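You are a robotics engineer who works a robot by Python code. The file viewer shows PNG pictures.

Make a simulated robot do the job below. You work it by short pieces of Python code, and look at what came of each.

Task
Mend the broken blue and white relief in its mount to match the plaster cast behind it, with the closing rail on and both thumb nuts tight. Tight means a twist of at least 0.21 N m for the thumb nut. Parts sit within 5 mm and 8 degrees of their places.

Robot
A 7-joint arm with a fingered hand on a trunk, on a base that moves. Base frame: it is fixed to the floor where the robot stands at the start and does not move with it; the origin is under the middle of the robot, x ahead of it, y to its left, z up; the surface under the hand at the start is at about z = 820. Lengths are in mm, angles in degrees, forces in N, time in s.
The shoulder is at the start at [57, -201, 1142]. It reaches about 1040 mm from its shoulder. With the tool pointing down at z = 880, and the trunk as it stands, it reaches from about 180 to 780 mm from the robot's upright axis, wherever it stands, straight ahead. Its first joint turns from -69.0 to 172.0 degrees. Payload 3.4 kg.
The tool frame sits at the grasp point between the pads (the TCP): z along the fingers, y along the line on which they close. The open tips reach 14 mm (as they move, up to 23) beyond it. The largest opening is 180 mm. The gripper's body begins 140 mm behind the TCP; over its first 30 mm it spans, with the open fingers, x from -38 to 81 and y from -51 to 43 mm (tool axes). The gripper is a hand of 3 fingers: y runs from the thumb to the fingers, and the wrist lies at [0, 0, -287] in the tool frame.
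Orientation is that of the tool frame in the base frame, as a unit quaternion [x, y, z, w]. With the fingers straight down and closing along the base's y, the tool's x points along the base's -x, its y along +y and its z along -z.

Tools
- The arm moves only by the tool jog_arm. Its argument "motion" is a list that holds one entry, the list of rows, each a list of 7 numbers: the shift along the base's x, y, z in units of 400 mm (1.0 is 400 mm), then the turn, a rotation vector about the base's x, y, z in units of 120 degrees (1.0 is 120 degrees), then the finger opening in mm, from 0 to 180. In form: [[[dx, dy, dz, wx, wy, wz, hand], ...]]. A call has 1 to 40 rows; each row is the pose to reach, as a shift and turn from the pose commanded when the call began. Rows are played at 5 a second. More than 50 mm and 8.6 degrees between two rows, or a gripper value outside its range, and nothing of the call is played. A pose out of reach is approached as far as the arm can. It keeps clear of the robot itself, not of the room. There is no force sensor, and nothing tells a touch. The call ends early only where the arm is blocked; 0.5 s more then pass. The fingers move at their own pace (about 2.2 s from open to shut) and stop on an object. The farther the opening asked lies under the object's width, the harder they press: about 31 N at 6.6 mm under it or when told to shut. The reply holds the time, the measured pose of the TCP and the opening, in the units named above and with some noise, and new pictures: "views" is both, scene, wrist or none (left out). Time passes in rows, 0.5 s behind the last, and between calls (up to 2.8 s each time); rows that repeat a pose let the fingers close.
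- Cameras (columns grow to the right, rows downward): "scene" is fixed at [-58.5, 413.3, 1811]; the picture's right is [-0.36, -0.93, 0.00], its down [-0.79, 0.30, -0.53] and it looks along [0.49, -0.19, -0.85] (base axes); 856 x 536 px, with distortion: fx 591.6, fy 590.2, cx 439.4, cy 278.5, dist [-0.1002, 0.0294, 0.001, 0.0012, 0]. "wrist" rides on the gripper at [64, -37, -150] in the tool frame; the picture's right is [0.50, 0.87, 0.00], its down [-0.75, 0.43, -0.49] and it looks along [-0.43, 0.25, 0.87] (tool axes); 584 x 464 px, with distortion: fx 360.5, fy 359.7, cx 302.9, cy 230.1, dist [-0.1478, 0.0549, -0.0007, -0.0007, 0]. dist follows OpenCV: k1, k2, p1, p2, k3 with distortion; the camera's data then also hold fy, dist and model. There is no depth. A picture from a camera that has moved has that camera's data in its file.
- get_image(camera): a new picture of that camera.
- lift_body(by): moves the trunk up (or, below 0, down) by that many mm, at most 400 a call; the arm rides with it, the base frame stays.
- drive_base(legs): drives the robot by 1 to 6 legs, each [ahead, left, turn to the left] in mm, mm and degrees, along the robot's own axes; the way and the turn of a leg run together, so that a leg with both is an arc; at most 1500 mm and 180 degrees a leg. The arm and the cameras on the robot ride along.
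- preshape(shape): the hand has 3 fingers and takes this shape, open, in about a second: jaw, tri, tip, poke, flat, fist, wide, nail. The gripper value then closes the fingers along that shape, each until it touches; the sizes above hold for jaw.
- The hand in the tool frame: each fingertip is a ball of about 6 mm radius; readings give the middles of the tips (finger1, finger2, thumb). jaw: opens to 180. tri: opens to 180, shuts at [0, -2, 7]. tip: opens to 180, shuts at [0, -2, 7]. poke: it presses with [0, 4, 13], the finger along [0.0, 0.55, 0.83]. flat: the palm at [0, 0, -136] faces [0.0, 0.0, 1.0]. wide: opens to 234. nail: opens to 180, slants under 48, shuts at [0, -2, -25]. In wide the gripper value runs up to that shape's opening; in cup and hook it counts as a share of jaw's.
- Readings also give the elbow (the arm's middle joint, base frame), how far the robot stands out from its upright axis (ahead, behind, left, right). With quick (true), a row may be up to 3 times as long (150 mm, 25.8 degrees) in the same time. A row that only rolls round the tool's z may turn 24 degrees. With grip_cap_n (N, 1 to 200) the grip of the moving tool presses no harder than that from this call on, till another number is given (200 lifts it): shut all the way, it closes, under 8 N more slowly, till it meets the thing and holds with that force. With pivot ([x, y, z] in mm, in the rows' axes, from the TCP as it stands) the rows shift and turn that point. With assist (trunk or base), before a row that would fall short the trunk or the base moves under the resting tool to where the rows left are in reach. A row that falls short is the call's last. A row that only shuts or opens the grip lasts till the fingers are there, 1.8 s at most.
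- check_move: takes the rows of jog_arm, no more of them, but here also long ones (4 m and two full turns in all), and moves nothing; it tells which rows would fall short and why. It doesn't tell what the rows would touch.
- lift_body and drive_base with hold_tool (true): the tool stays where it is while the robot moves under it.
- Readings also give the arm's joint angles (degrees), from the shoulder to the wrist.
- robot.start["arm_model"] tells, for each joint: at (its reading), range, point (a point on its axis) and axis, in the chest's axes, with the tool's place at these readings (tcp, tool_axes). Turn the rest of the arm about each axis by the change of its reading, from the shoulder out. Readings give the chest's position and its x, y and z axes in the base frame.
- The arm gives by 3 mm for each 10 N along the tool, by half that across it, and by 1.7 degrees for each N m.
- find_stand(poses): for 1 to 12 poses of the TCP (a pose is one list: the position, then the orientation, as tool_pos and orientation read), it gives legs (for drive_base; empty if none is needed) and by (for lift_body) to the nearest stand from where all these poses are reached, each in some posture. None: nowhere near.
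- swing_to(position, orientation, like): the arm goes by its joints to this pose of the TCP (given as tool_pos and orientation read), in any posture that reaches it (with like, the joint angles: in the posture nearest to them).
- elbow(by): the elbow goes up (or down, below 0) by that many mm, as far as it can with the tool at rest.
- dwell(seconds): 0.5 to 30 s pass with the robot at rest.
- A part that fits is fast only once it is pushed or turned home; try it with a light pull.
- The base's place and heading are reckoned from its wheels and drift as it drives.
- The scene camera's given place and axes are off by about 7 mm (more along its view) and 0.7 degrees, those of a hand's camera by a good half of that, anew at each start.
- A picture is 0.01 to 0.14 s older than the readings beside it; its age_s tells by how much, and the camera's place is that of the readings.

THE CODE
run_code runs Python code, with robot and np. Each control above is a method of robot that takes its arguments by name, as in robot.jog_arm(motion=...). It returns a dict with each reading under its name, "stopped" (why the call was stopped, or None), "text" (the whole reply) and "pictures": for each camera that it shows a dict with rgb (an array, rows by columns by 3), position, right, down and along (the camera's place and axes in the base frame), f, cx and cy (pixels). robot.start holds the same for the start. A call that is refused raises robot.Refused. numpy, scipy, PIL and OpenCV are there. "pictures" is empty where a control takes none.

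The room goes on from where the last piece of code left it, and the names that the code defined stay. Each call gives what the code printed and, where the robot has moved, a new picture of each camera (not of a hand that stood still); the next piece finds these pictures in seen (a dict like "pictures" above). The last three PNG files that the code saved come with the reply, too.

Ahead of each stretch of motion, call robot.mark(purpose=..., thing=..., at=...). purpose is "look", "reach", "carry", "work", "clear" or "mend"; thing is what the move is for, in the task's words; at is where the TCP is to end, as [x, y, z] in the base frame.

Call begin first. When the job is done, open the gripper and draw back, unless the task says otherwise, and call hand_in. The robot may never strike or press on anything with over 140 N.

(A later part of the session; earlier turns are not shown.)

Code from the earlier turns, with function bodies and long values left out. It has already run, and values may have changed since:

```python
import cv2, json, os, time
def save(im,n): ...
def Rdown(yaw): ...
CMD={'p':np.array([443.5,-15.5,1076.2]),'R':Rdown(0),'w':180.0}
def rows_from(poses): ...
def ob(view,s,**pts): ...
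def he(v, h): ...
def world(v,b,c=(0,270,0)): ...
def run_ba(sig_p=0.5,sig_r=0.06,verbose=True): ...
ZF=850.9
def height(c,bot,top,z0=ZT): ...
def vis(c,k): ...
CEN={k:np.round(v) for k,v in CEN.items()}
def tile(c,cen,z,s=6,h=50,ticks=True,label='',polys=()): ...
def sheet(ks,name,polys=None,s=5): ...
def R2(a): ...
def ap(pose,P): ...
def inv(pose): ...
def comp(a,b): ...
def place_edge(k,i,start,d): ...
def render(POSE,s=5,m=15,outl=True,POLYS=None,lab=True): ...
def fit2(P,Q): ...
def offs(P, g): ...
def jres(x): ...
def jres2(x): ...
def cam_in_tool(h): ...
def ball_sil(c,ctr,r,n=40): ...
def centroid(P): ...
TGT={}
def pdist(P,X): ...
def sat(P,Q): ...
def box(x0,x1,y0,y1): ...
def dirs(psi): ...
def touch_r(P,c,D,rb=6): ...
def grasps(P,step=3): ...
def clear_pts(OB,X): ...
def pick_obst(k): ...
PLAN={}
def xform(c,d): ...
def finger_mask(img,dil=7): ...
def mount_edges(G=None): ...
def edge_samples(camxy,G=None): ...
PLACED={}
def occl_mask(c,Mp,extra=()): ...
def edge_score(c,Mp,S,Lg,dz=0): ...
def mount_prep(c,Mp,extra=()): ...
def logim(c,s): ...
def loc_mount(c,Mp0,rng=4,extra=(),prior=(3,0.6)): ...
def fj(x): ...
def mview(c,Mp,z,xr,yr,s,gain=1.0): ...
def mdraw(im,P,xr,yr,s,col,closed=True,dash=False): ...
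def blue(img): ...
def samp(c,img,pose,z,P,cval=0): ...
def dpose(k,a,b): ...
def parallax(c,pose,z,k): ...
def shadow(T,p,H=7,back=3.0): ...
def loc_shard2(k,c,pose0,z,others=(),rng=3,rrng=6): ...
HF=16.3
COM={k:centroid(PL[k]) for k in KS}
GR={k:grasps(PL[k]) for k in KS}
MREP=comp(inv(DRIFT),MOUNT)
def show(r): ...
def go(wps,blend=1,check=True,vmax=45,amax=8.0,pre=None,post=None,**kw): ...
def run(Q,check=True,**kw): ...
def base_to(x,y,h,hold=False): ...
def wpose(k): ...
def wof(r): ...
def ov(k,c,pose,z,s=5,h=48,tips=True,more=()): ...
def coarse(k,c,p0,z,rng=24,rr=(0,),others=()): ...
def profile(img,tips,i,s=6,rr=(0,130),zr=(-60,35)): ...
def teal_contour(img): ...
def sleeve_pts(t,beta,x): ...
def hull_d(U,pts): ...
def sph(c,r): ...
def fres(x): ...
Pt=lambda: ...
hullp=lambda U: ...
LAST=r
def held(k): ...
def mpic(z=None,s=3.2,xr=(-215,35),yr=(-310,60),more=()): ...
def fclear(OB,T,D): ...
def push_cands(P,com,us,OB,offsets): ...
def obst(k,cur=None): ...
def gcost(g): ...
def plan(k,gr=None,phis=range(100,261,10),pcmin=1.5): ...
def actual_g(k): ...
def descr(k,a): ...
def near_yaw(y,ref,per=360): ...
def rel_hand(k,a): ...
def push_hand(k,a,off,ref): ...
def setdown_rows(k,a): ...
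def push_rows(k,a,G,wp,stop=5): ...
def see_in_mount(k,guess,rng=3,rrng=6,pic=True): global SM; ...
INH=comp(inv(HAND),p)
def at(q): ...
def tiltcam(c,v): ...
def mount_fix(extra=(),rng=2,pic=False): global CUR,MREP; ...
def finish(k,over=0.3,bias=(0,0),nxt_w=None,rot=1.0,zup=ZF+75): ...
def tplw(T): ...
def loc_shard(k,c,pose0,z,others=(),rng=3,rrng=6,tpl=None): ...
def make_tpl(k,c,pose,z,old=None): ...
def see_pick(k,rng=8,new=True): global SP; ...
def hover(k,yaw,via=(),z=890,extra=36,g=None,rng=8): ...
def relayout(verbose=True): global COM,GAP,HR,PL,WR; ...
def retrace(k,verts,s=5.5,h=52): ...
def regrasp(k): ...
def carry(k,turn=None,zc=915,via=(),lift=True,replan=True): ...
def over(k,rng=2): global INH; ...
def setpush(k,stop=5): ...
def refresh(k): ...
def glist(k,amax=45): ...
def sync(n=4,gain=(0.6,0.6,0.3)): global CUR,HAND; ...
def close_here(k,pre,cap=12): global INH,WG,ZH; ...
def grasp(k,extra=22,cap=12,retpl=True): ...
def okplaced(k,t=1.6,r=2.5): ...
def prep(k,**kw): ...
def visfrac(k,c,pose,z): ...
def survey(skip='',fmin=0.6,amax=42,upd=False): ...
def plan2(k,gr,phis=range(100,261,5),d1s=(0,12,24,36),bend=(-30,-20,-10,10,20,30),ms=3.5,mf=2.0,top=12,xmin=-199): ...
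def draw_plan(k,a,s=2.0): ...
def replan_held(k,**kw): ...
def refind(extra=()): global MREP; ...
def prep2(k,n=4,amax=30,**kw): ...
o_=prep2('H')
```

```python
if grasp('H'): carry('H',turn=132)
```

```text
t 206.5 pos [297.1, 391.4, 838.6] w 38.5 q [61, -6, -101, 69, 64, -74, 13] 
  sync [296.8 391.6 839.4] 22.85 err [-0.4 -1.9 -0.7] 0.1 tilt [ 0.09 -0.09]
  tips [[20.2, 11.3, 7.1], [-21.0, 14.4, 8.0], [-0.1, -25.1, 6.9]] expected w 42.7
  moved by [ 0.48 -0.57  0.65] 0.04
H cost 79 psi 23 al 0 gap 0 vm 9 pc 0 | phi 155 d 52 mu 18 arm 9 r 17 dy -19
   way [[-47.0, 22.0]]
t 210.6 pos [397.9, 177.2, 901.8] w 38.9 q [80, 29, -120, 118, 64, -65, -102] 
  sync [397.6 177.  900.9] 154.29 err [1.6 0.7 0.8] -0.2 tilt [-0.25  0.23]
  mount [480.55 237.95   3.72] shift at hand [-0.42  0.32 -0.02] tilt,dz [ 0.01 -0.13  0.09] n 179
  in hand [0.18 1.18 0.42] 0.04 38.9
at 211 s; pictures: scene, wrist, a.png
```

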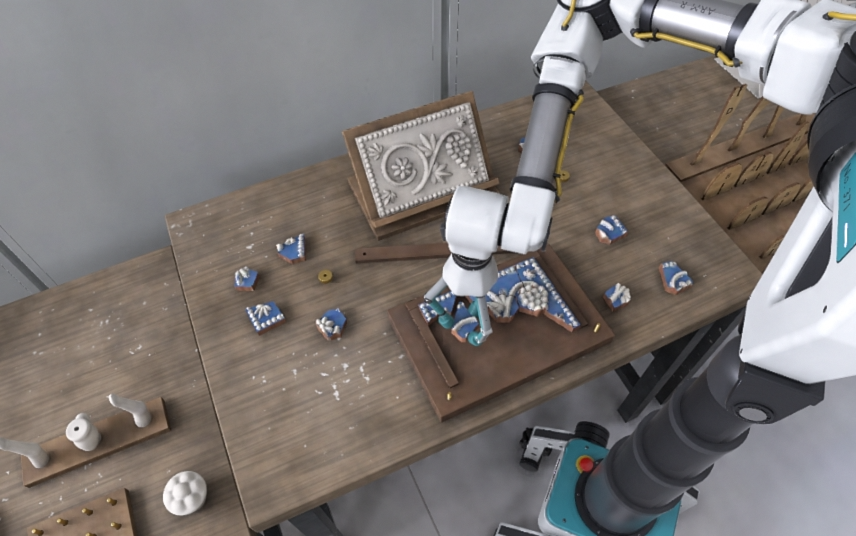

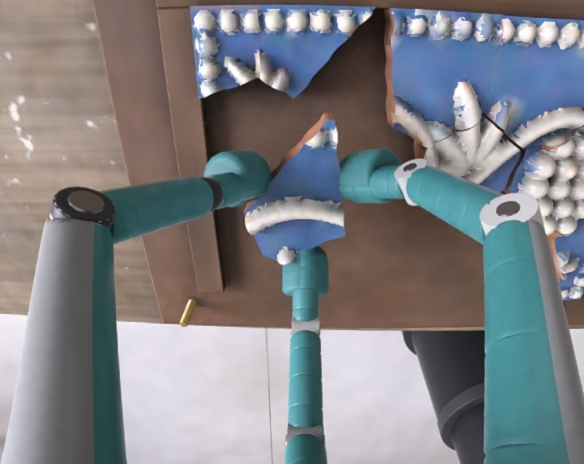

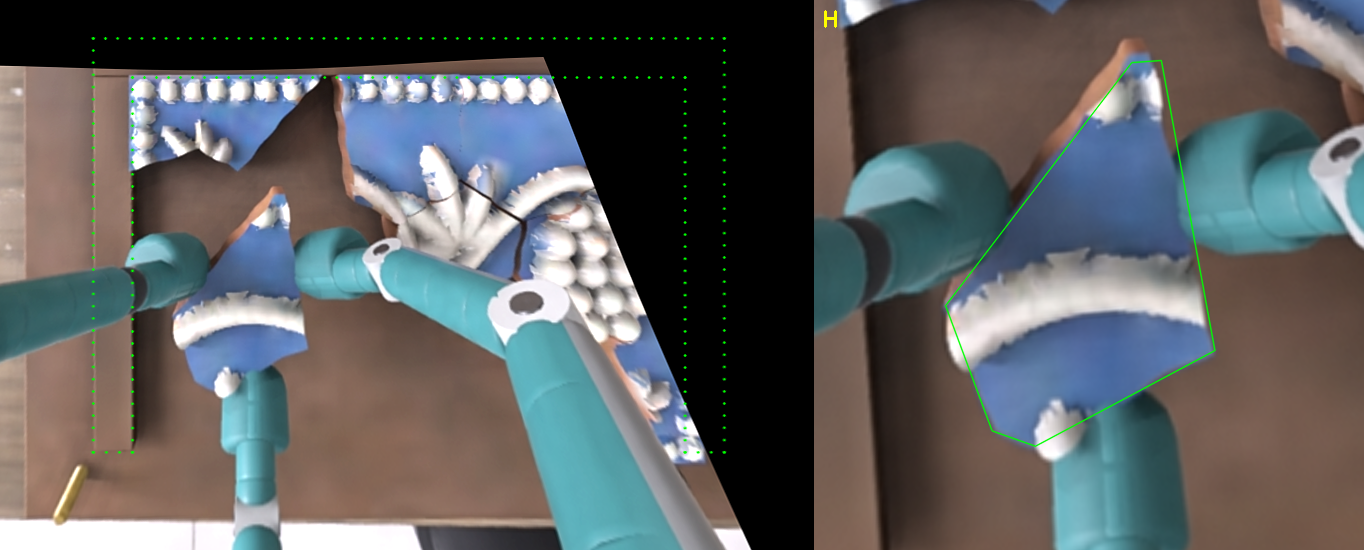

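```python
setpush('H',stop=9); survey('H');
```

```text
t 212.9 pos [396.3, 176.6, 868.5] w 47.8 q [77, 27, -121, 114, 61, -63, -101] 
t 216.7 pos [403.2, 176.6, 868.5] w 21.9 q [75, 29, -119, 114, 61, -64, -85] 
  sync [402.7 177.1 868.2] 135.52 err [-0.1  0.3  0.4] -0.1 tilt [-0.2  0.2]
  mount [482.01 237.44   3.51] shift at hand [ 1.23 -0.22 -0.21] tilt,dz [ 0.07 -0.02  0.21] n 207
   H vs guess [-1.97  1.28  0.02] vs target [-10.13   5.08   0.02] 0.09
   others (moved | vs target): {'A': ([-0.3, -0.1, 0.2], [0.4, -0.0, 0.1]), 'M': ([-0.2, -0.1, -0.1], [0.4, 0.4, 0.4]), 'N': ([0.0, -0.1, 0.3], [0.6, 0.9, 2.4]), 'J': ([0.1, -0.2, -0.4], [0.2, 0.1, -2.5])}
at 217 s; pictures: scene, wrist, a.png
```

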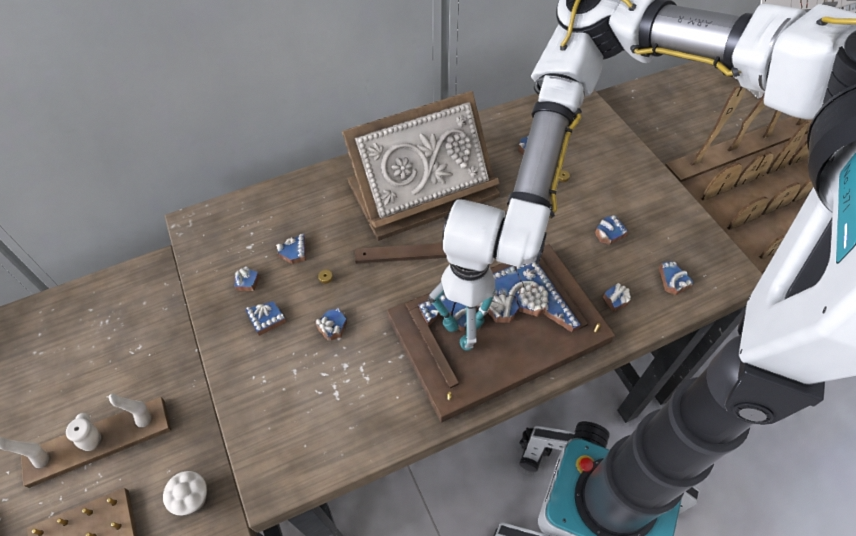

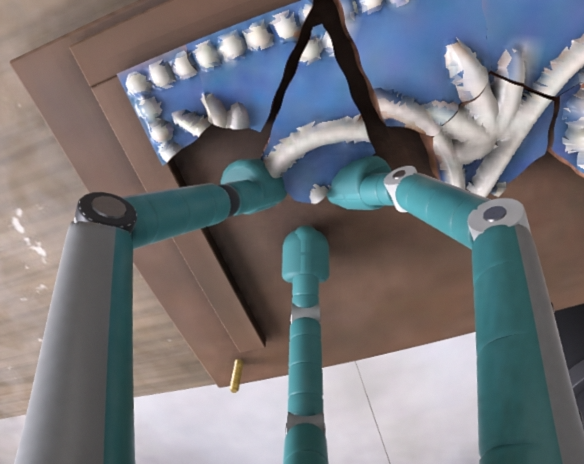

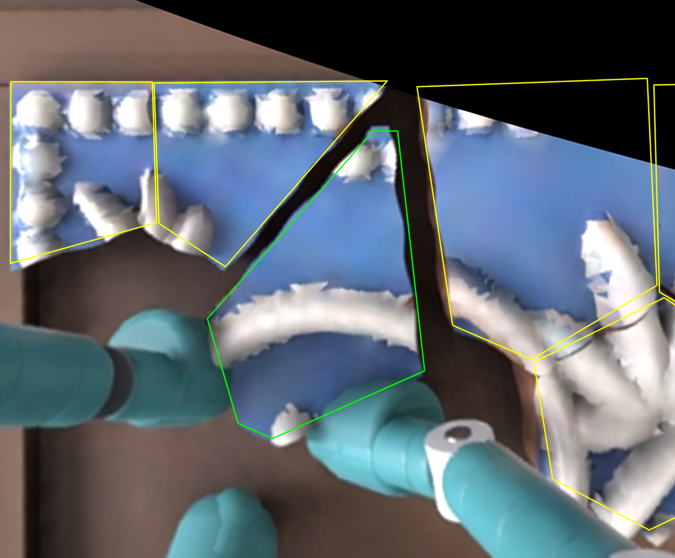

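```python
finish('H',over=0.4,nxt_w=80); survey('H',upd=True); os.replace('a.png','b.png')
o_=prep2('L',amax=35,phis=range(180,200,3),d1s=(12,20,28,36),bend=(10,20,30,40,50)); save(np.hstack([draw_plan('L',a,1.6) for a in o_[:3]]),'a.png')
```

```text
t 219.2 pos [407.1, 176.6, 926.4] w 74.8 q [80, 31, -116, 120, 66, -69, -85] 
  sync [406.6 175.6 926. ] 135.5 err [-0.5  1.   0.4] -0.0 tilt [-0.14  0.13]
  mount [482.48 237.23   3.51] shift at hand [ 0.48 -0.21 -0.  ] tilt,dz [ 0.1  -0.    0.06] n 214
   H vs guess [-0.67  0.85 -0.35] vs target [-0.67  0.85 -0.35] 0.1
   others (moved | vs target): {'A': ([-0.4, -0.0, 0.2], [0.2, 0.1, 0.1]), 'F': ([-0.0, -0.2, -0.1], [0.5, 1.1, 0.8]), 'G': ([0.1, 0.1, -2.1], [0.3, 0.4, -0.6]), 'M': ([-0.2, 0.2, -0.2], [0.4, 0.8, 0.3]), 'N': ([-0.2, -0.1, -0.2], [0.4, 0.9, 1.9]), 'J': ([0.2, -0.2, 0.6], [0.3, 0.1, -1.6])}
Traceback (most recent call last):
  File "code81", line 3, in <module>
    o_=prep2('L',amax=35,phis=range(180,200,3),d1s=(12,20,28,36),bend=(10,20,30,40,50)); save(np.hstack([draw_plan('L',a,1.6) for a in o_[:3]]),'a.png')
  File "code77", line 13, in prep2
    out.sort(key=lambda a:a['cost']); PLAN[k]=out[0]; return out
                                              ~~~^^^
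IndexError: list index out of range
at 219 s; pictures: scene, wrist, b.png
```

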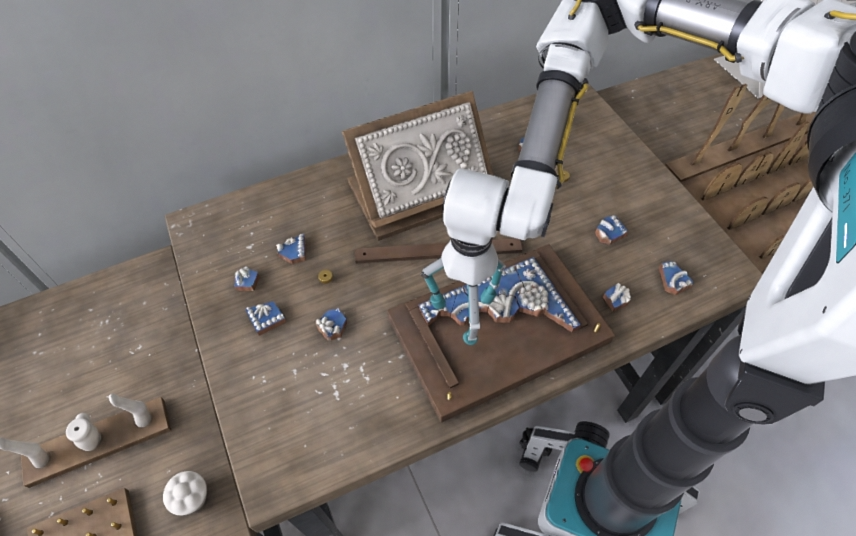

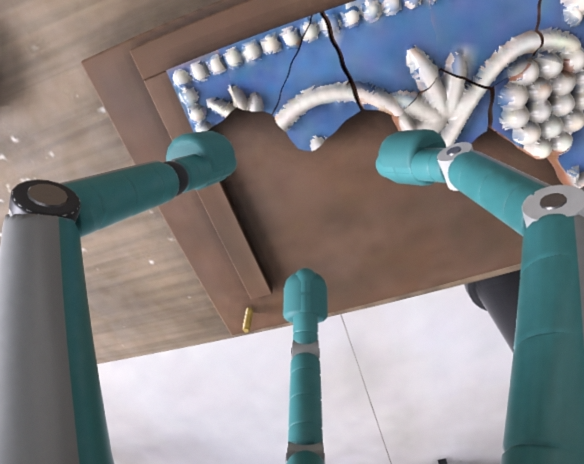

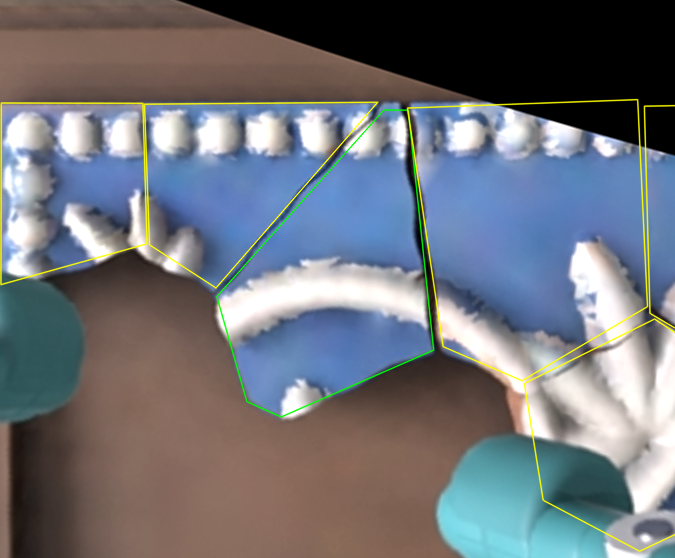

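```python
_fc_wide=fclear; SLIM=[False]
def fclear(OB,T,D):
    if not SLIM[0]: return _fc_wide(OB,T,D)
    c=min(pdist(o,T+D*2)[0].min() for o in OB[:3])-8
    X=np.concatenate([T+D*2,T+D*9,T+D*16]); return min(c,min(pdist(o,X)[0].min() for o in OB[3:])-8)
SLIM[0]=True
o_=prep2('L',amax=35,phis=range(180,200,3),d1s=(12,20,28,36),bend=(10,20,30,40,50)); save(np.hstack([draw_plan('L',a,1.6) for a in o_[:3]]),'a.png')
```

```text
L cost 188 psi 75 al 10 gap 129 vm 5 pc 55 | phi 183 d 64 mu 96 arm 5 r 13 dy -2
    way [[-60.0, -21.0], [-12.0, -1.0]]
L cost 256 psi 108 al 35 gap 178 vm 6 pc 39 | phi 189 d 70 mu 94 arm 4 r 13 dy -35
    way [[-67.0, -21.0], [-12.0, -2.0]]
L cost 233 psi 39 al 34 gap 182 vm 8 pc 35 | phi 186 d 34 mu 92 arm 5 r 13 dy 34
    way [[-33.0, -7.0], [-12.0, -1.0]]
at 219 s; pictures: a.png
```

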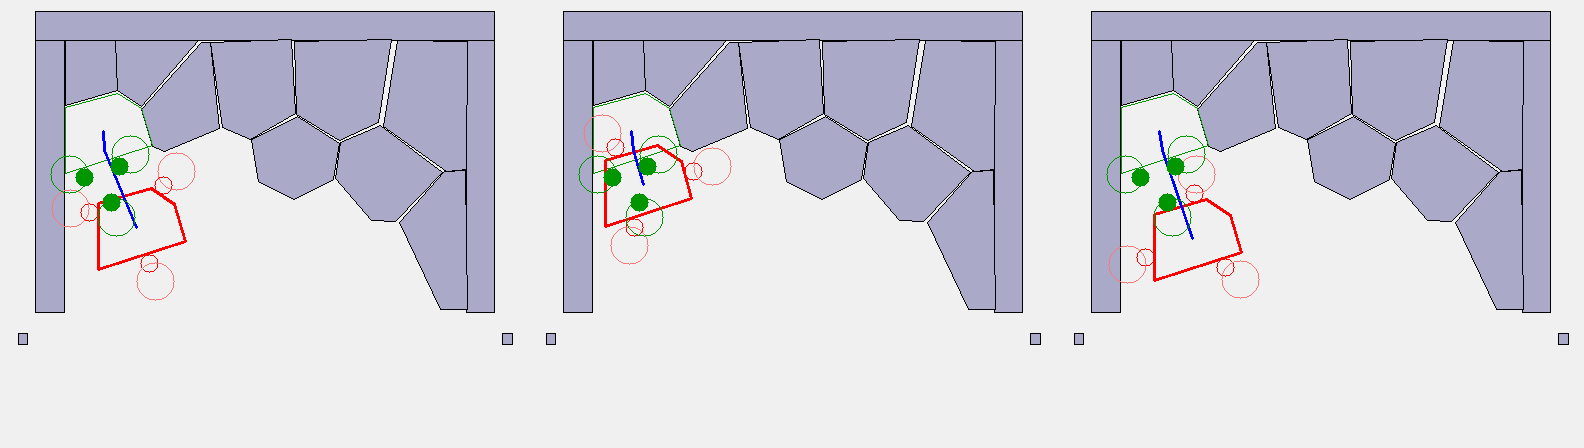

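```python
def fclear(OB,T,D):
    if not SLIM[0]: return _fc_wide(OB,T,D)
    c=min(pdist(o,T+D*3)[0].min() for o in OB[:3])-9
    X=np.concatenate([T+D*2,T+D*8.5]); return min(c,min(pdist(o,X)[0].min() for o in OB[3:])-7.5)
gL=[g for g in GR['L'] if g['psi']==75]
r=plan2('L',gL,phis=range(183,196,3),d1s=(12,20,28),bend=(10,15,20,25),top=20)
for a in r[:1]: descr('L',a); print(np.round(a['way']).tolist(),a['p']['T'].round())
PLAN['L']=r[0]; save(draw_plan('L',r[0]),'b.png')
hover('L',75);
```

```text
L cost 104 psi 75 al 10 gap 129 vm 5 pc 55 | phi 192 d 70 mu 16 arm 10 r 16 dy -2
[[-66.0, -23.0], [-20.0, -4.0]] [[-85. -15.]
 [-77. -40.]]
t 221.9 pos [645.9, -100.8, 887.9] w 80.5 q [75, 75, -116, 116, 65, -57, -69] 
  sync [ 645.7 -101.7  889.6] 73.52 err [-0.2 -3.1 -1.3] -0.1 tilt [-0.09 -0.1 ]
  shard off by [ 1.51  1.03 -0.1 ] 0.07
at 222 s; pictures: scene, wrist, b.png, a.png
```

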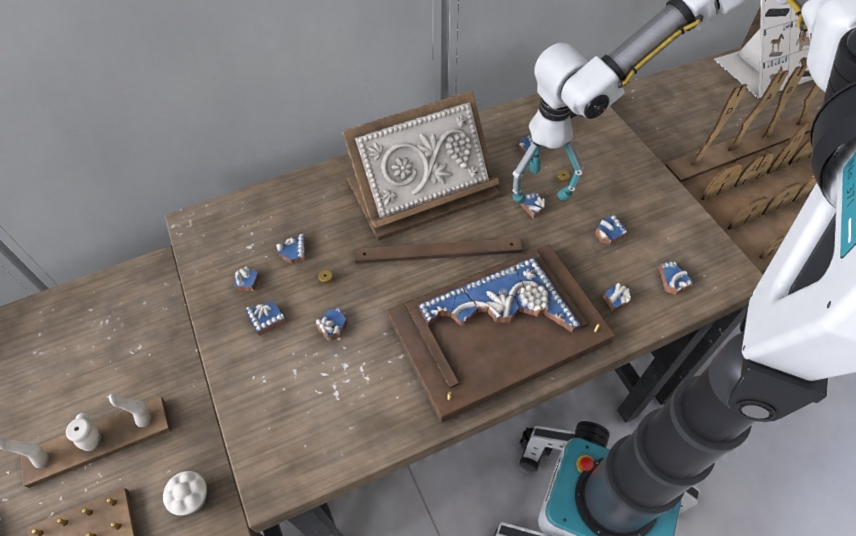

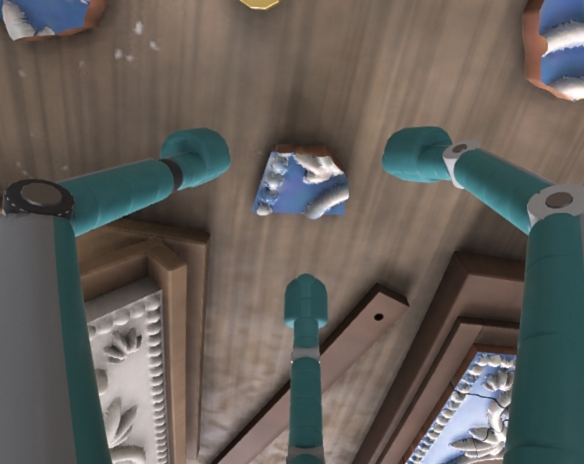

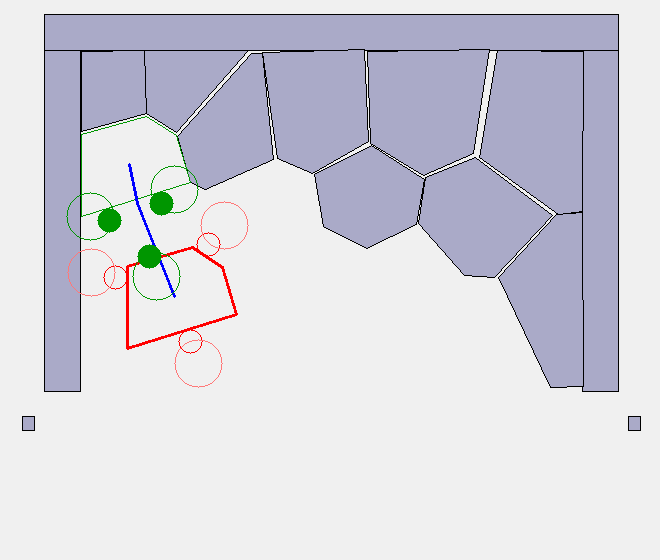

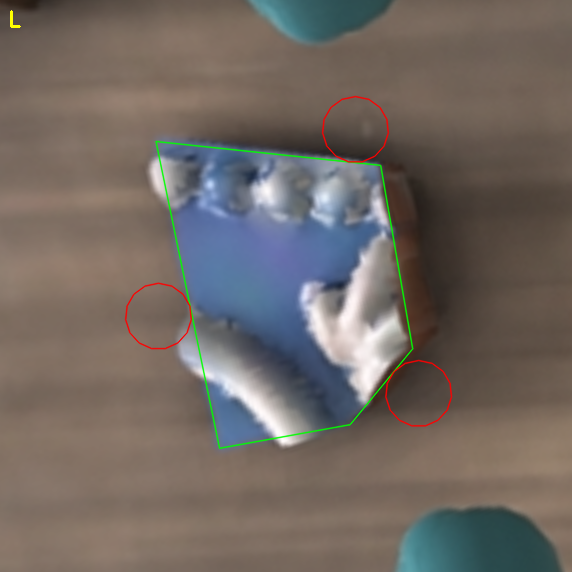

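```python
if grasp('L'):
    replan_held('L',phis=range(183,196,3),d1s=(12,20,28),bend=(10,15,20,25),top=20); carry('L',turn=99,replan=False)
```

```text
t 225.0 pos [647.6, -96.4, 837.3] w 41.2 q [71, 70, -119, 110, 63, -51, -67] 
  sync [647.3 -96.7 839.1] 73.52 err [-0.1  1.4 -1.7] 0.1 tilt [-0.09 -0.19]
  tips [[24.7, 13.6, 6.8], [-22.7, 13.1, 6.8], [0.6, -24.8, 6.3]] expected w 45.0
  moved by [-1.36  0.35 -1.81] 0.03
L cost 103 psi 77 al 0 gap 0 vm 9 pc 0 | phi 192 d 76 mu 16 arm 10 r 16 dy -4
   way [[-71.0, -25.0], [-20.0, -4.0]]
t 228.7 pos [362.6, 185.5, 902.8] w 41.0 q [81, 24, -121, 119, 64, -65, -117] 
  sync [362.  184.6 900.9] 174.9 err [2.  2.2 1.7] 0.0 tilt [-0.   -0.03]
  mount [481.11 236.55   3.76] shift at hand [-1.15 -1.2   0.25] tilt,dz [-0.02 -0.02  0.07] n 127
  in hand [ 0.39 -0.26  1.55] 0.06 41.0
at 229 s; pictures: scene, wrist, a.png
```

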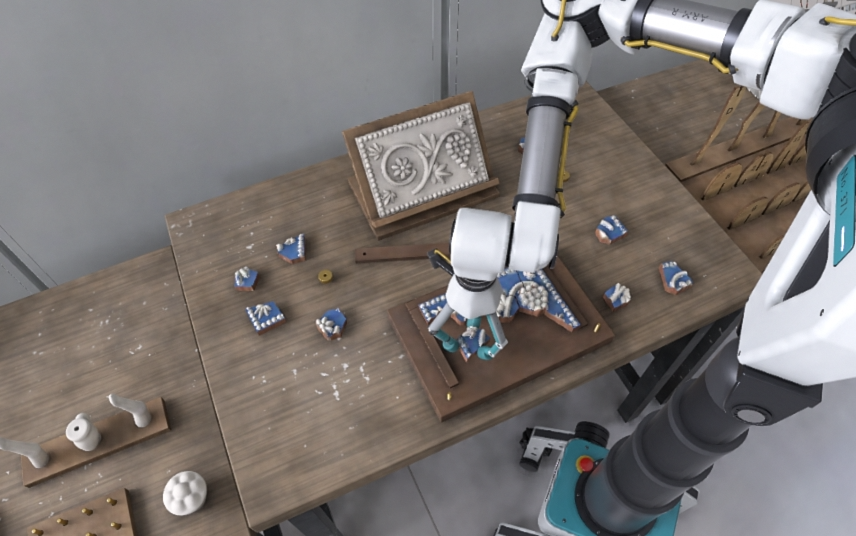

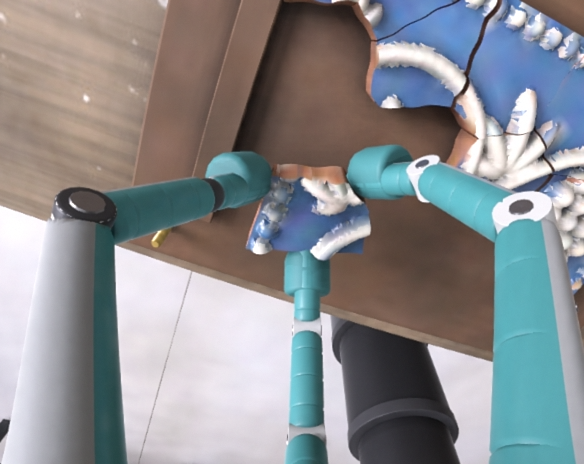

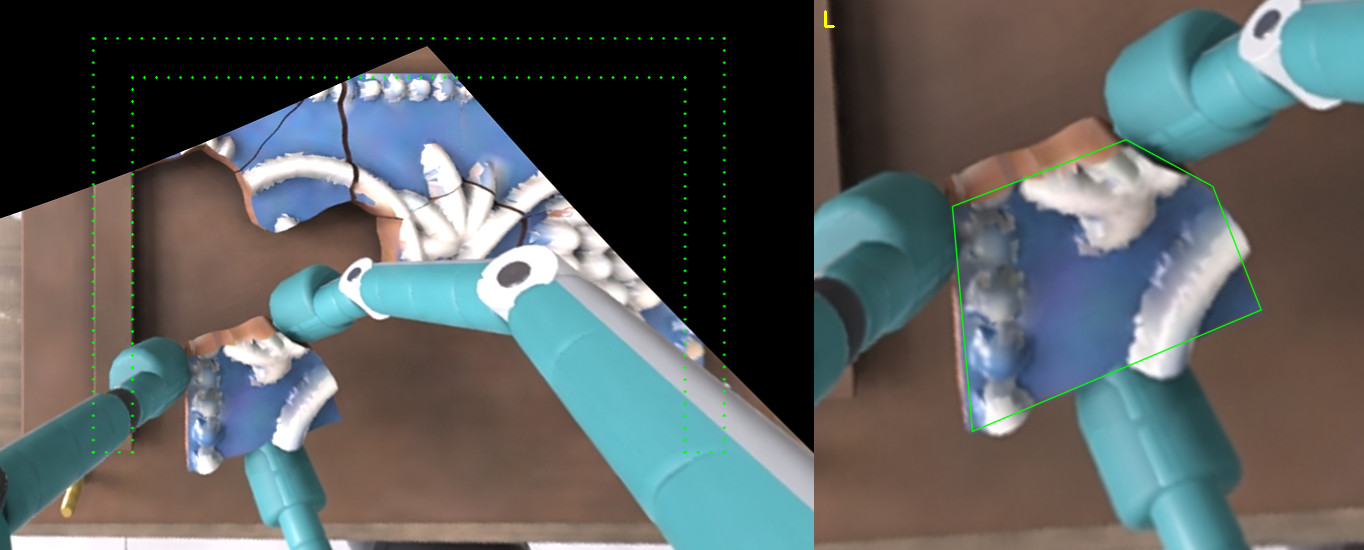

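```python
setpush('L',stop=19); survey('L');
```

```text
t 230.9 pos [359.6, 181.7, 867.3] w 53.9 q [78, 23, -123, 116, 60, -63, -116] 
t 234.8 pos [376.6, 196.9, 867.7] w 19.2 q [78, 23, -122, 113, 63, -63, -117] 
  sync [376.3 196.1 868.1] 171.42 err [-0.6  0.6 -0. ] -0.2 tilt [ 0.23 -0.06]
  mount [480.51 237.2    3.61] shift at hand [-0.71  0.92 -0.15] tilt,dz [ 0.3   0.06 -0.04] n 130
   L vs guess [ 2.8  -0.65  0.01] vs target [-1.578e+01 -4.600e+00  1.000e-02] 0.08
   others (moved | vs target): {'M': ([0.8, -0.6, 0.8], [1.2, 0.2, 1.1]), 'N': ([1.4, -0.0, -0.3], [1.8, 0.9, 1.6]), 'H': ([1.2, -0.7, -0.1], [0.6, 0.2, -0.4])}
at 235 s; pictures: scene, wrist, a.png
```

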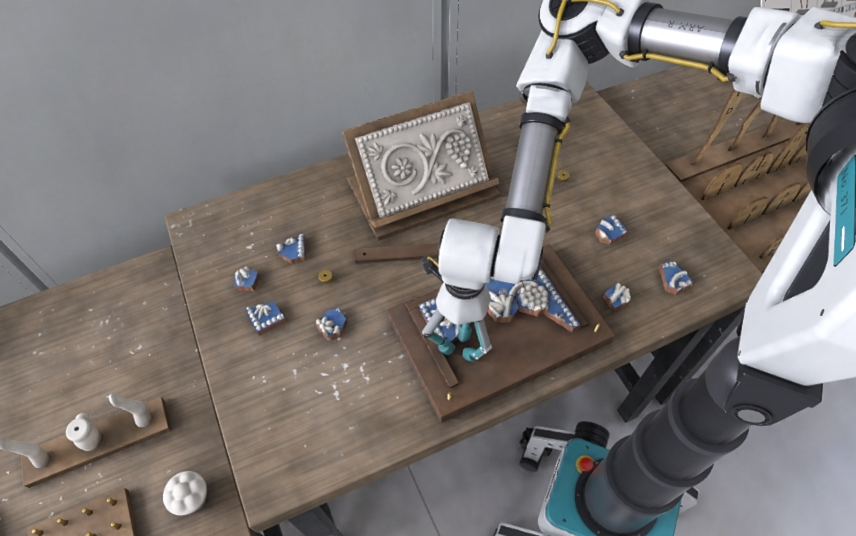

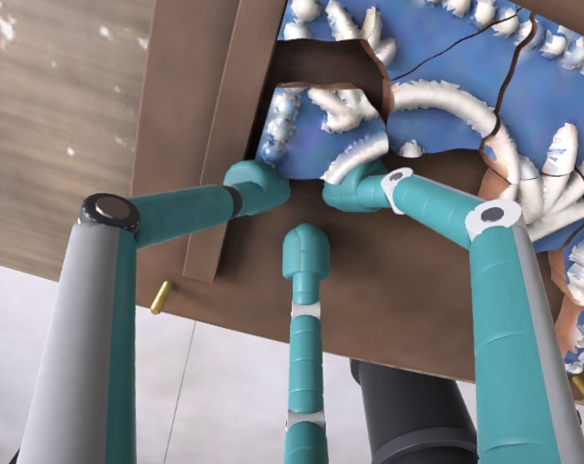

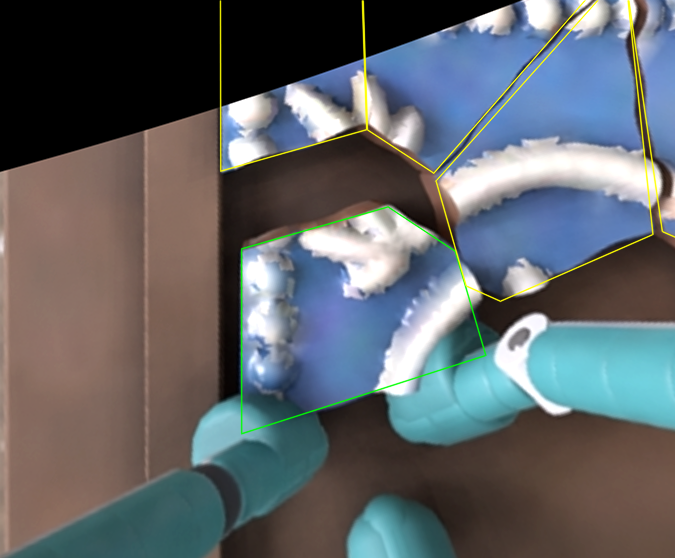

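```python
import io, contextlib
def anchor(skip='',gain=0.7):
    global MREP,SM
    with contextlib.redirect_stdout(io.StringIO()): out=survey(skip,fmin=0.55)
    if len(out)<2: return
    d=np.median([dpose(j,p,PLACED[j])[:2] for j,p in out.items()],0)*gain; old=MREP.copy(); MREP=MREP+np.r_[R2(MREP[2])@d,0]; SM=comp(inv(MREP),comp(old,SM)); print('   anchor',d.round(2),list(out))
def finish(k,over=0.3,bias=(0,0),nxt_w=None,rot=1.0,zup=ZF+75):
    a=PLAN[k]; u=-a['way'][-1]/np.linalg.norm(a['way'][-1]); cm=ap(SM,COM[k]); d=dpose(k,TGT[k],SM); d[:2]+=u*over+np.array(bias); d[2]*=rot
    hm=comp(inv(MREP),np.r_[CMD['p'][:2],CMD['yaw']]); w=CMD['w']; z=CMD['p'][2]; Q=[]
    def hp(f,back=0,fr=None):
        fr=f if fr is None else fr; return comp(MREP,np.r_[cm+d[:2]*f+R2(d[2]*fr)@(hm[:2]-cm)-u*back,hm[2]+d[2]*fr])
    for f in ((0.45,0.85,1,1) if np.linalg.norm(d[:2])<9 else (0.2,0.5,0.75,0.92,1,1)): H=hp(f,0,min(1,f*1.5)); Q.append(np.r_[H[:2],z,H[2],w])
    robot.mark(purpose='work',thing='shard of the relief',at=at(Q[-1])); Q.append(Q[-1].copy())
    for b_,h,ww in ((3,0.5,0),(6,8,0),(7,25,0),(7,45,0.5),(7,zup-z,1)):
        H=hp(1,b_); Q.append(np.r_[H[:2],z+h,H[2],w+ww*((nxt_w or 80)-w)])
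    run(Q); sync(); mount_fix([(k,comp(MREP,TGT[k]),ZF)])
    with contextlib.redirect_stdout(io.StringIO()): see_in_mount(k,TGT[k],pic=False)
    anchor(k); im=see_in_mount(k,SM); PLACED[k]=SM.copy(); save(im,'b.png')
anchor('L',1.0); finish('L',over=0.3,nxt_w=85); survey('L')
SLIM[0]=False; o_=prep2('E')
```

```text
anchor [ 1.25 -0.58] ['M', 'N', 'H']
t 237.8 pos [384.5, 198.3, 925.5] w 73.4 q [84, 25, -119, 118, 68, -66, -118] 
  sync [385.6 199.1 925.8] 171.44 err [-1.7 -0.4 -0.2] 0.1 tilt [ 0.12 -0.05]
  mount [481.07 237.69   3.73] shift at hand [-0.65  0.79  0.12] tilt,dz [ 0.05 -0.1  -0.67] n 178
   anchor [ 0.1  -0.38] ['A', 'F', 'M', 'N', 'H']
   L vs guess [-0.  0.  0.] vs target [0.01 0.36 0.96] 0.06
   others (moved | vs target): {'A': ([0.1, 0.2, -0.4], [0.3, 0.3, -0.3]), 'F': ([-0.1, 0.3, -1.3], [0.4, 1.4, -0.5]), 'M': ([-0.2, -0.4, -0.0], [0.2, 0.4, 0.3]), 'N': ([0.1, -0.2, -0.7], [0.5, 0.7, 1.2]), 'H': ([0.1, -0.4, -0.4], [-0.6, 0.5, -0.7])}
E cost 55 psi 72 al 11 gap 128 vm 7 pc 30 | phi 160 d 36 mu 9 arm 16 r 25 dy -48
    way [[-34.0, 12.0]]
E cost 53 psi 18 al 14 gap 145 vm 7 pc 33 | phi 165 d 36 mu 10 arm 16 r 27 dy 4
    way [[-35.0, 9.0]]
E cost 72 psi 63 al 20 gap 128 vm 6 pc 32 | phi 155 d 40 mu 8 arm 17 r 28 dy -39
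    way [[-36.0, 17.0]]
E cost 67 psi 27 al 23 gap 145 vm 7 pc 29 | phi 155 d 38 mu 8 arm 17 r 28 dy -3
    way [[-34.0, 16.0]]
at 238 s; pictures: scene, wrist, b.png
```

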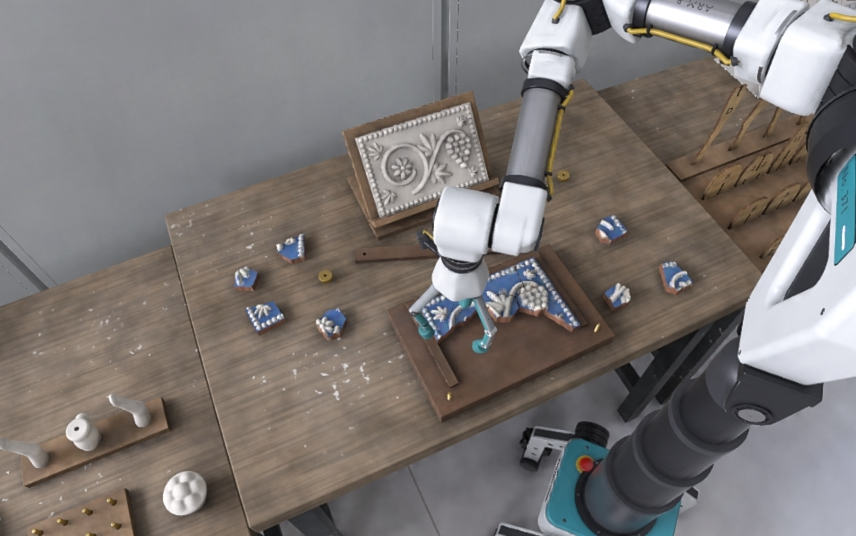

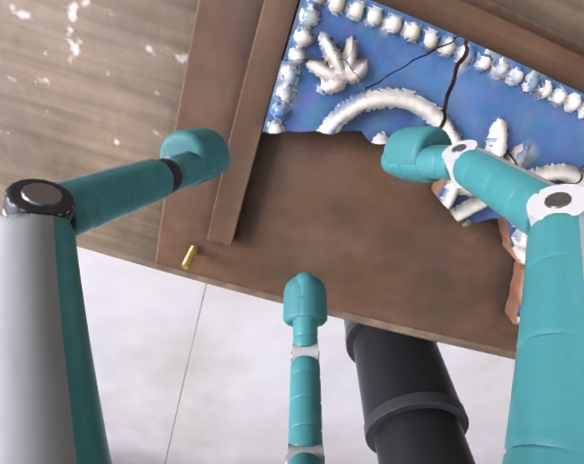

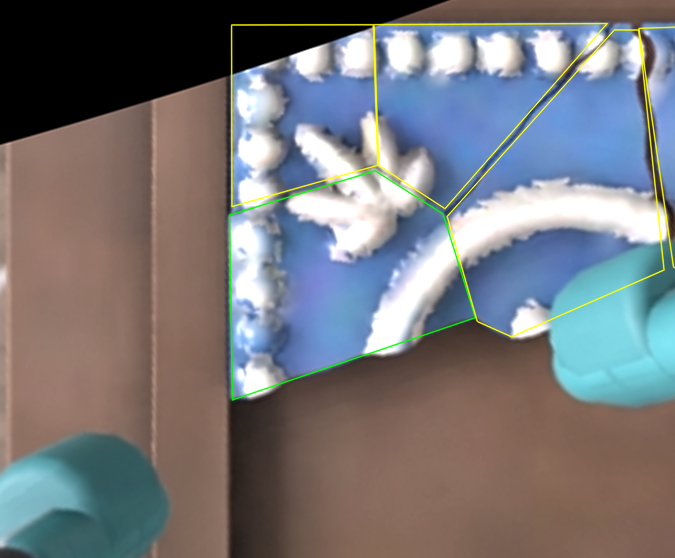

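```python
xy=ap(wpose('E'),PLAN['E']['g']['c'])
t=robot.check_move(motion=[rows_from([(np.r_[xy,890],Rdown(137),85),(np.r_[xy+[3,5],838],Rdown(137),80)])])['text']; print(t[:300])
if t.startswith('every'): hover('E',138)
```

```text
every row is in reach
fingertips at the last pose, as now bent (base frame): [[539.0, 356.0, 830.0], [479.0, 411.0, 830.0], [556.0, 435.0, 831.0]]
t 239.8 pos [520.7, 395.8, 890.8] w 88.0 q [75, 2, -107, 54, 88, -68, -127] 
  sync [520.3 395.6 890.2] 136.8 err [-0.9  0.9  0.7] 0.0 tilt [-0.47 -0.32]
  shard off by [0.63 0.74 0.27] 0.05
at 240 s; pictures: scene, wrist, a.png
```

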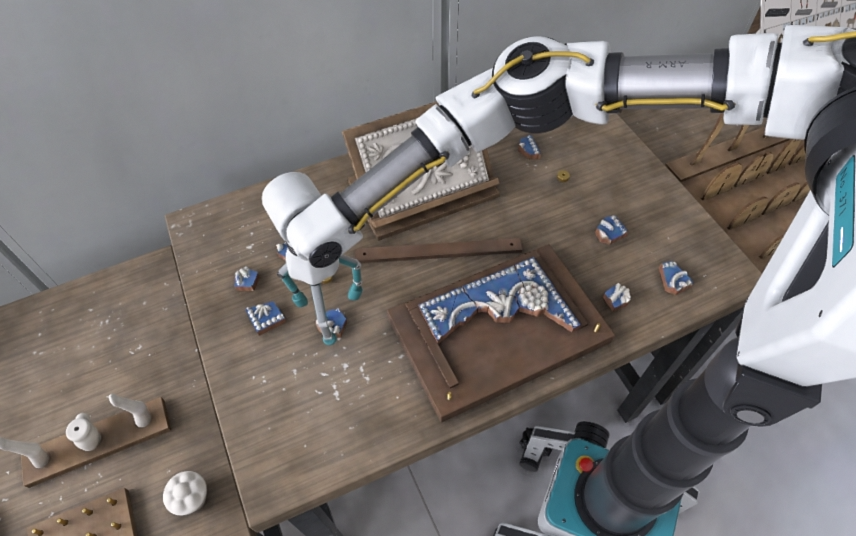

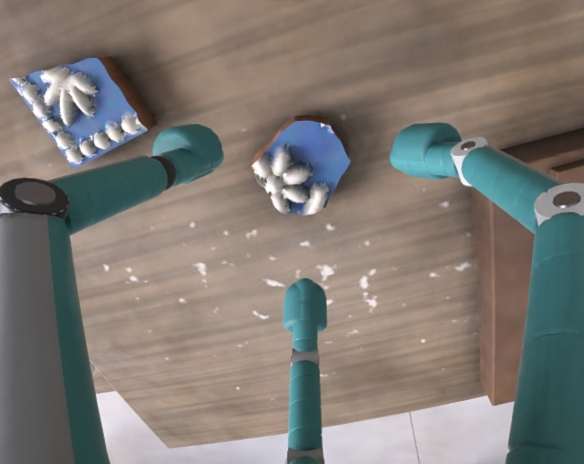

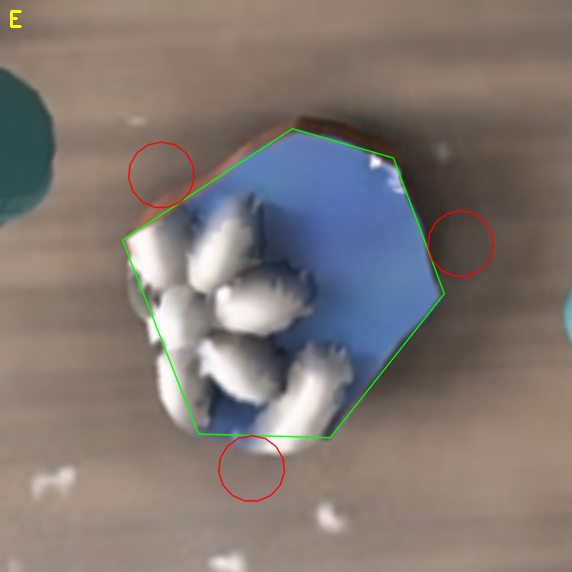

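```python
def over(k,rng=2):
    global INH,MREP
    c=sync(); mount_fix(held(k),rng=rng); z=CMD['p'][2]-ZH+HF
    p=loc_shard(k,CUR,comp(HAND,INH),z+0.3,rng=1.5); d=dpose(k,p,comp(HAND,INH)); rms=loc_shard.rms; print('  in hand',d,round(rms,2),LAST['width']); INH=comp(inv(HAND),p)
    im=mpic(s=1.6); im2=ov(k,CUR,p,z,s=4,h=50); save(np.hstack([im,im2]),'c.png')
    return rms<0.13 and np.abs(d).max()<3
if grasp('E') and carry('E'): setpush('E',stop=7); anchor('E'); survey('E')
```

```text
t 243.8 pos [522.0, 394.8, 838.4] w 48.5 q [70, -3, -109, 44, 88, -64, -132] 
  sync [522.  395.4 839.4] 137.26 err [ 1.  -0.7 -0.7] 0.3 tilt [0.17 0.13]
  tips [[24.8, 15.7, 7.4], [-26.3, 16.5, 7.1], [-0.2, -28.2, 7.2]] expected w 52.5
  moved by [-1.76  0.08  0.1 ] 0.04
E cost 51 psi 138 al 0 gap 0 vm 9 pc 0 | phi 165 d 38 mu 10 arm 16 r 27 dy 3
   way [[-37.0, 10.0]]
t 247.1 pos [368.7, 146.7, 899.2] w 48.5 q [78, 30, -121, 124, 59, -68, -74] 
  sync [367.9 146.3 900.4] 131.61 err [ 1.   1.2 -1. ] 0.0 tilt [ 0.09 -0.23]
  mount [480.28 237.48   3.67] shift at hand [-1.    0.28 -0.06] tilt,dz [ 0.07 -0.06 -0.13] n 155
  in hand [0.15 0.48 0.43] 0.03 48.5
t 249.5 pos [365.4, 145.0, 869.3] w 57.8 q [75, 29, -122, 121, 55, -66, -73] 
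t 253.2 pos [364.5, 150.0, 867.1] w 40.8 q [76, 28, -123, 121, 56, -65, -76] 
  sync [364.6 149.8 868.1] 134.92 err [ 0.1 -1.1 -0. ] -0.1 tilt [-0.13 -0.01]
  mount [478.87 236.92   3.44] shift at hand [-1.76 -0.1  -0.23] tilt,dz [ 0.2   0.11 -0.  ] n 145
   E vs guess [ 0.26 -0.36 -0.76] vs target [-6.5   1.45 -0.76] 0.07
   anchor [2.43 0.26] ['A', 'G', 'J', 'H', 'L']
   others (moved | vs target): {'A': ([0.4, -0.0, 0.0], [0.7, 0.0, 0.1]), 'G': ([2.3, 0.0, 1.9], [2.6, 0.5, 1.3]), 'J': ([1.0, 0.3, 0.1], [1.3, 0.4, -1.5]), 'H': ([0.7, -0.0, 0.7], [0.1, 0.8, 0.3]), 'L': ([1.1, -0.4, 0.4], [1.1, -0.0, 1.4])}
at 253 s; pictures: scene, wrist, c.png, a.png
```

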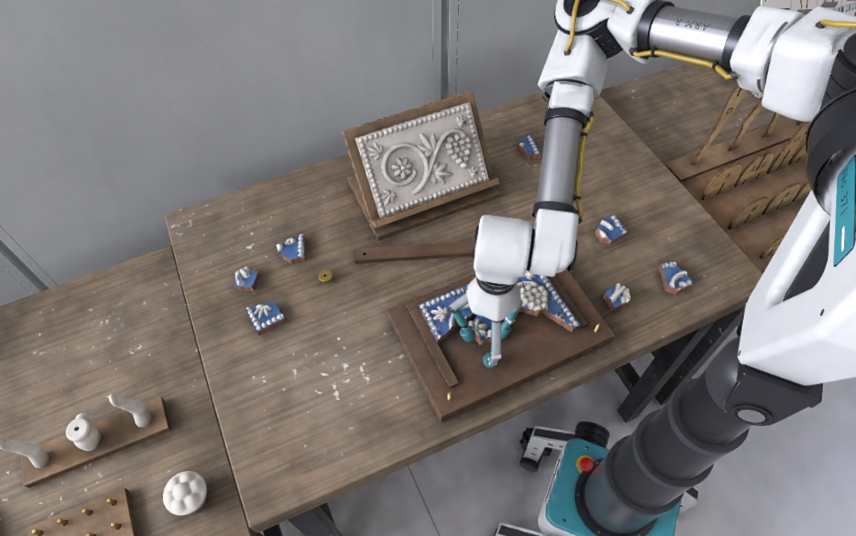

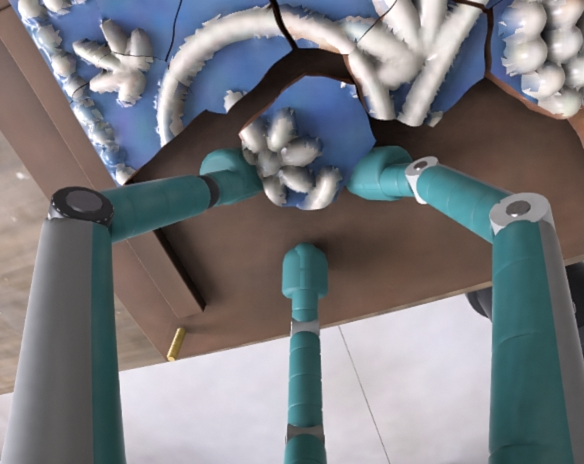

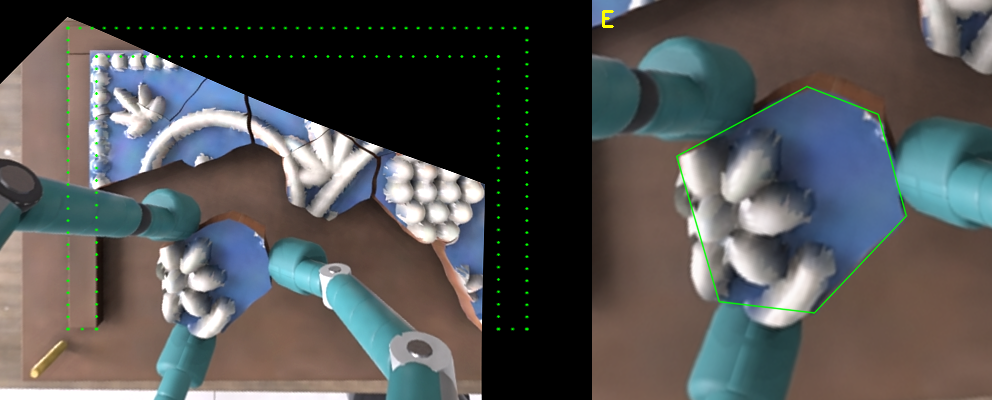

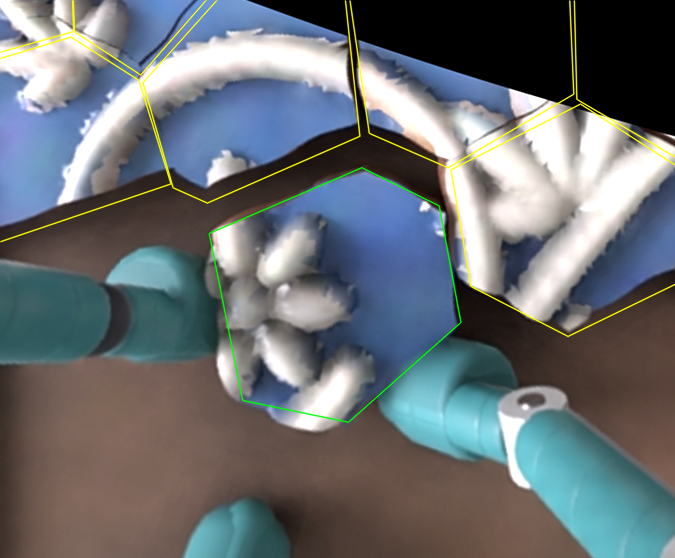

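```python
anchor('E',1.0); print(dpose('E',SM,TGT['E']))
finish('E',over=0.2,nxt_w=85); survey('E')
for k in 'QRD': prep2(k,n=2)
```

```text
anchor [ 1.05 -0.02] ['A', 'G', 'J', 'H', 'L']
[-9.98  1.21 -0.76]
t 256.2 pos [368.7, 150.1, 926.6] w 84.2 q [82, 31, -120, 127, 62, -68, -77] 
  sync [368.1 149.9 926.2] 135.5 err [ 0.4 -0.5  1.1] -0.3 tilt [-0.01  0.47]
  mount [481.5  237.     3.78] shift at hand [-0.32 -1.05  0.34] tilt,dz [ 0.09 -0.03  0.26] n 163
   anchor [-0.13  0.59] ['A', 'P', 'G', 'M', 'J', 'H', 'L']
   E vs guess [ 0.01 -0.01 -0.02] vs target [ 0.29  0.73 -0.64] 0.05
   others (moved | vs target): {'A': ([-0.2, -0.5, 0.1], [0.0, -0.5, 0.2]), 'P': ([0.1, 0.7, -0.2], [1.1, 0.1, 0.4]), 'G': ([1.0, 0.4, 2.5], [1.3, 0.8, 1.9]), 'J': ([-0.2, 0.5, -0.3], [0.0, 0.5, -1.9]), 'H': ([-0.0, 0.5, 1.4], [-0.7, 1.4, 1.1]), 'L': ([0.5, -0.8, 0.1], [0.5, -0.4, 1.1])}
Q cost 92 psi 27 al 14 gap 149 vm 12 pc 55 | phi 185 d 36 mu 29 arm 10 r 16 dy 14
    way [[-36.0, -3.0]]
Q cost 106 psi 36 al 23 gap 149 vm 18 pc 52 | phi 185 d 40 mu 29 arm 10 r 16 dy 5
    way [[-40.0, -3.0]]
R cost 71 psi 48 al 14 gap 144 vm 6 pc 6 | phi 165 d 36 mu 14 arm 12 r 19 dy -56
    way [[-35.0, 9.0]]
R cost 99 psi 84 al 22 gap 154 vm 3 pc 6 | phi 210 d 34 mu 15 arm 8 r 13 dy -47
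    way [[-29.0, -17.0]]
D cost 91 psi 66 al 25 gap 167 vm 8 pc 84 | phi 230 d 40 mu 9 arm 17 r 25 dy 21
    way [[-26.0, -31.0]]
at 256 s; pictures: scene, wrist, b.png
```

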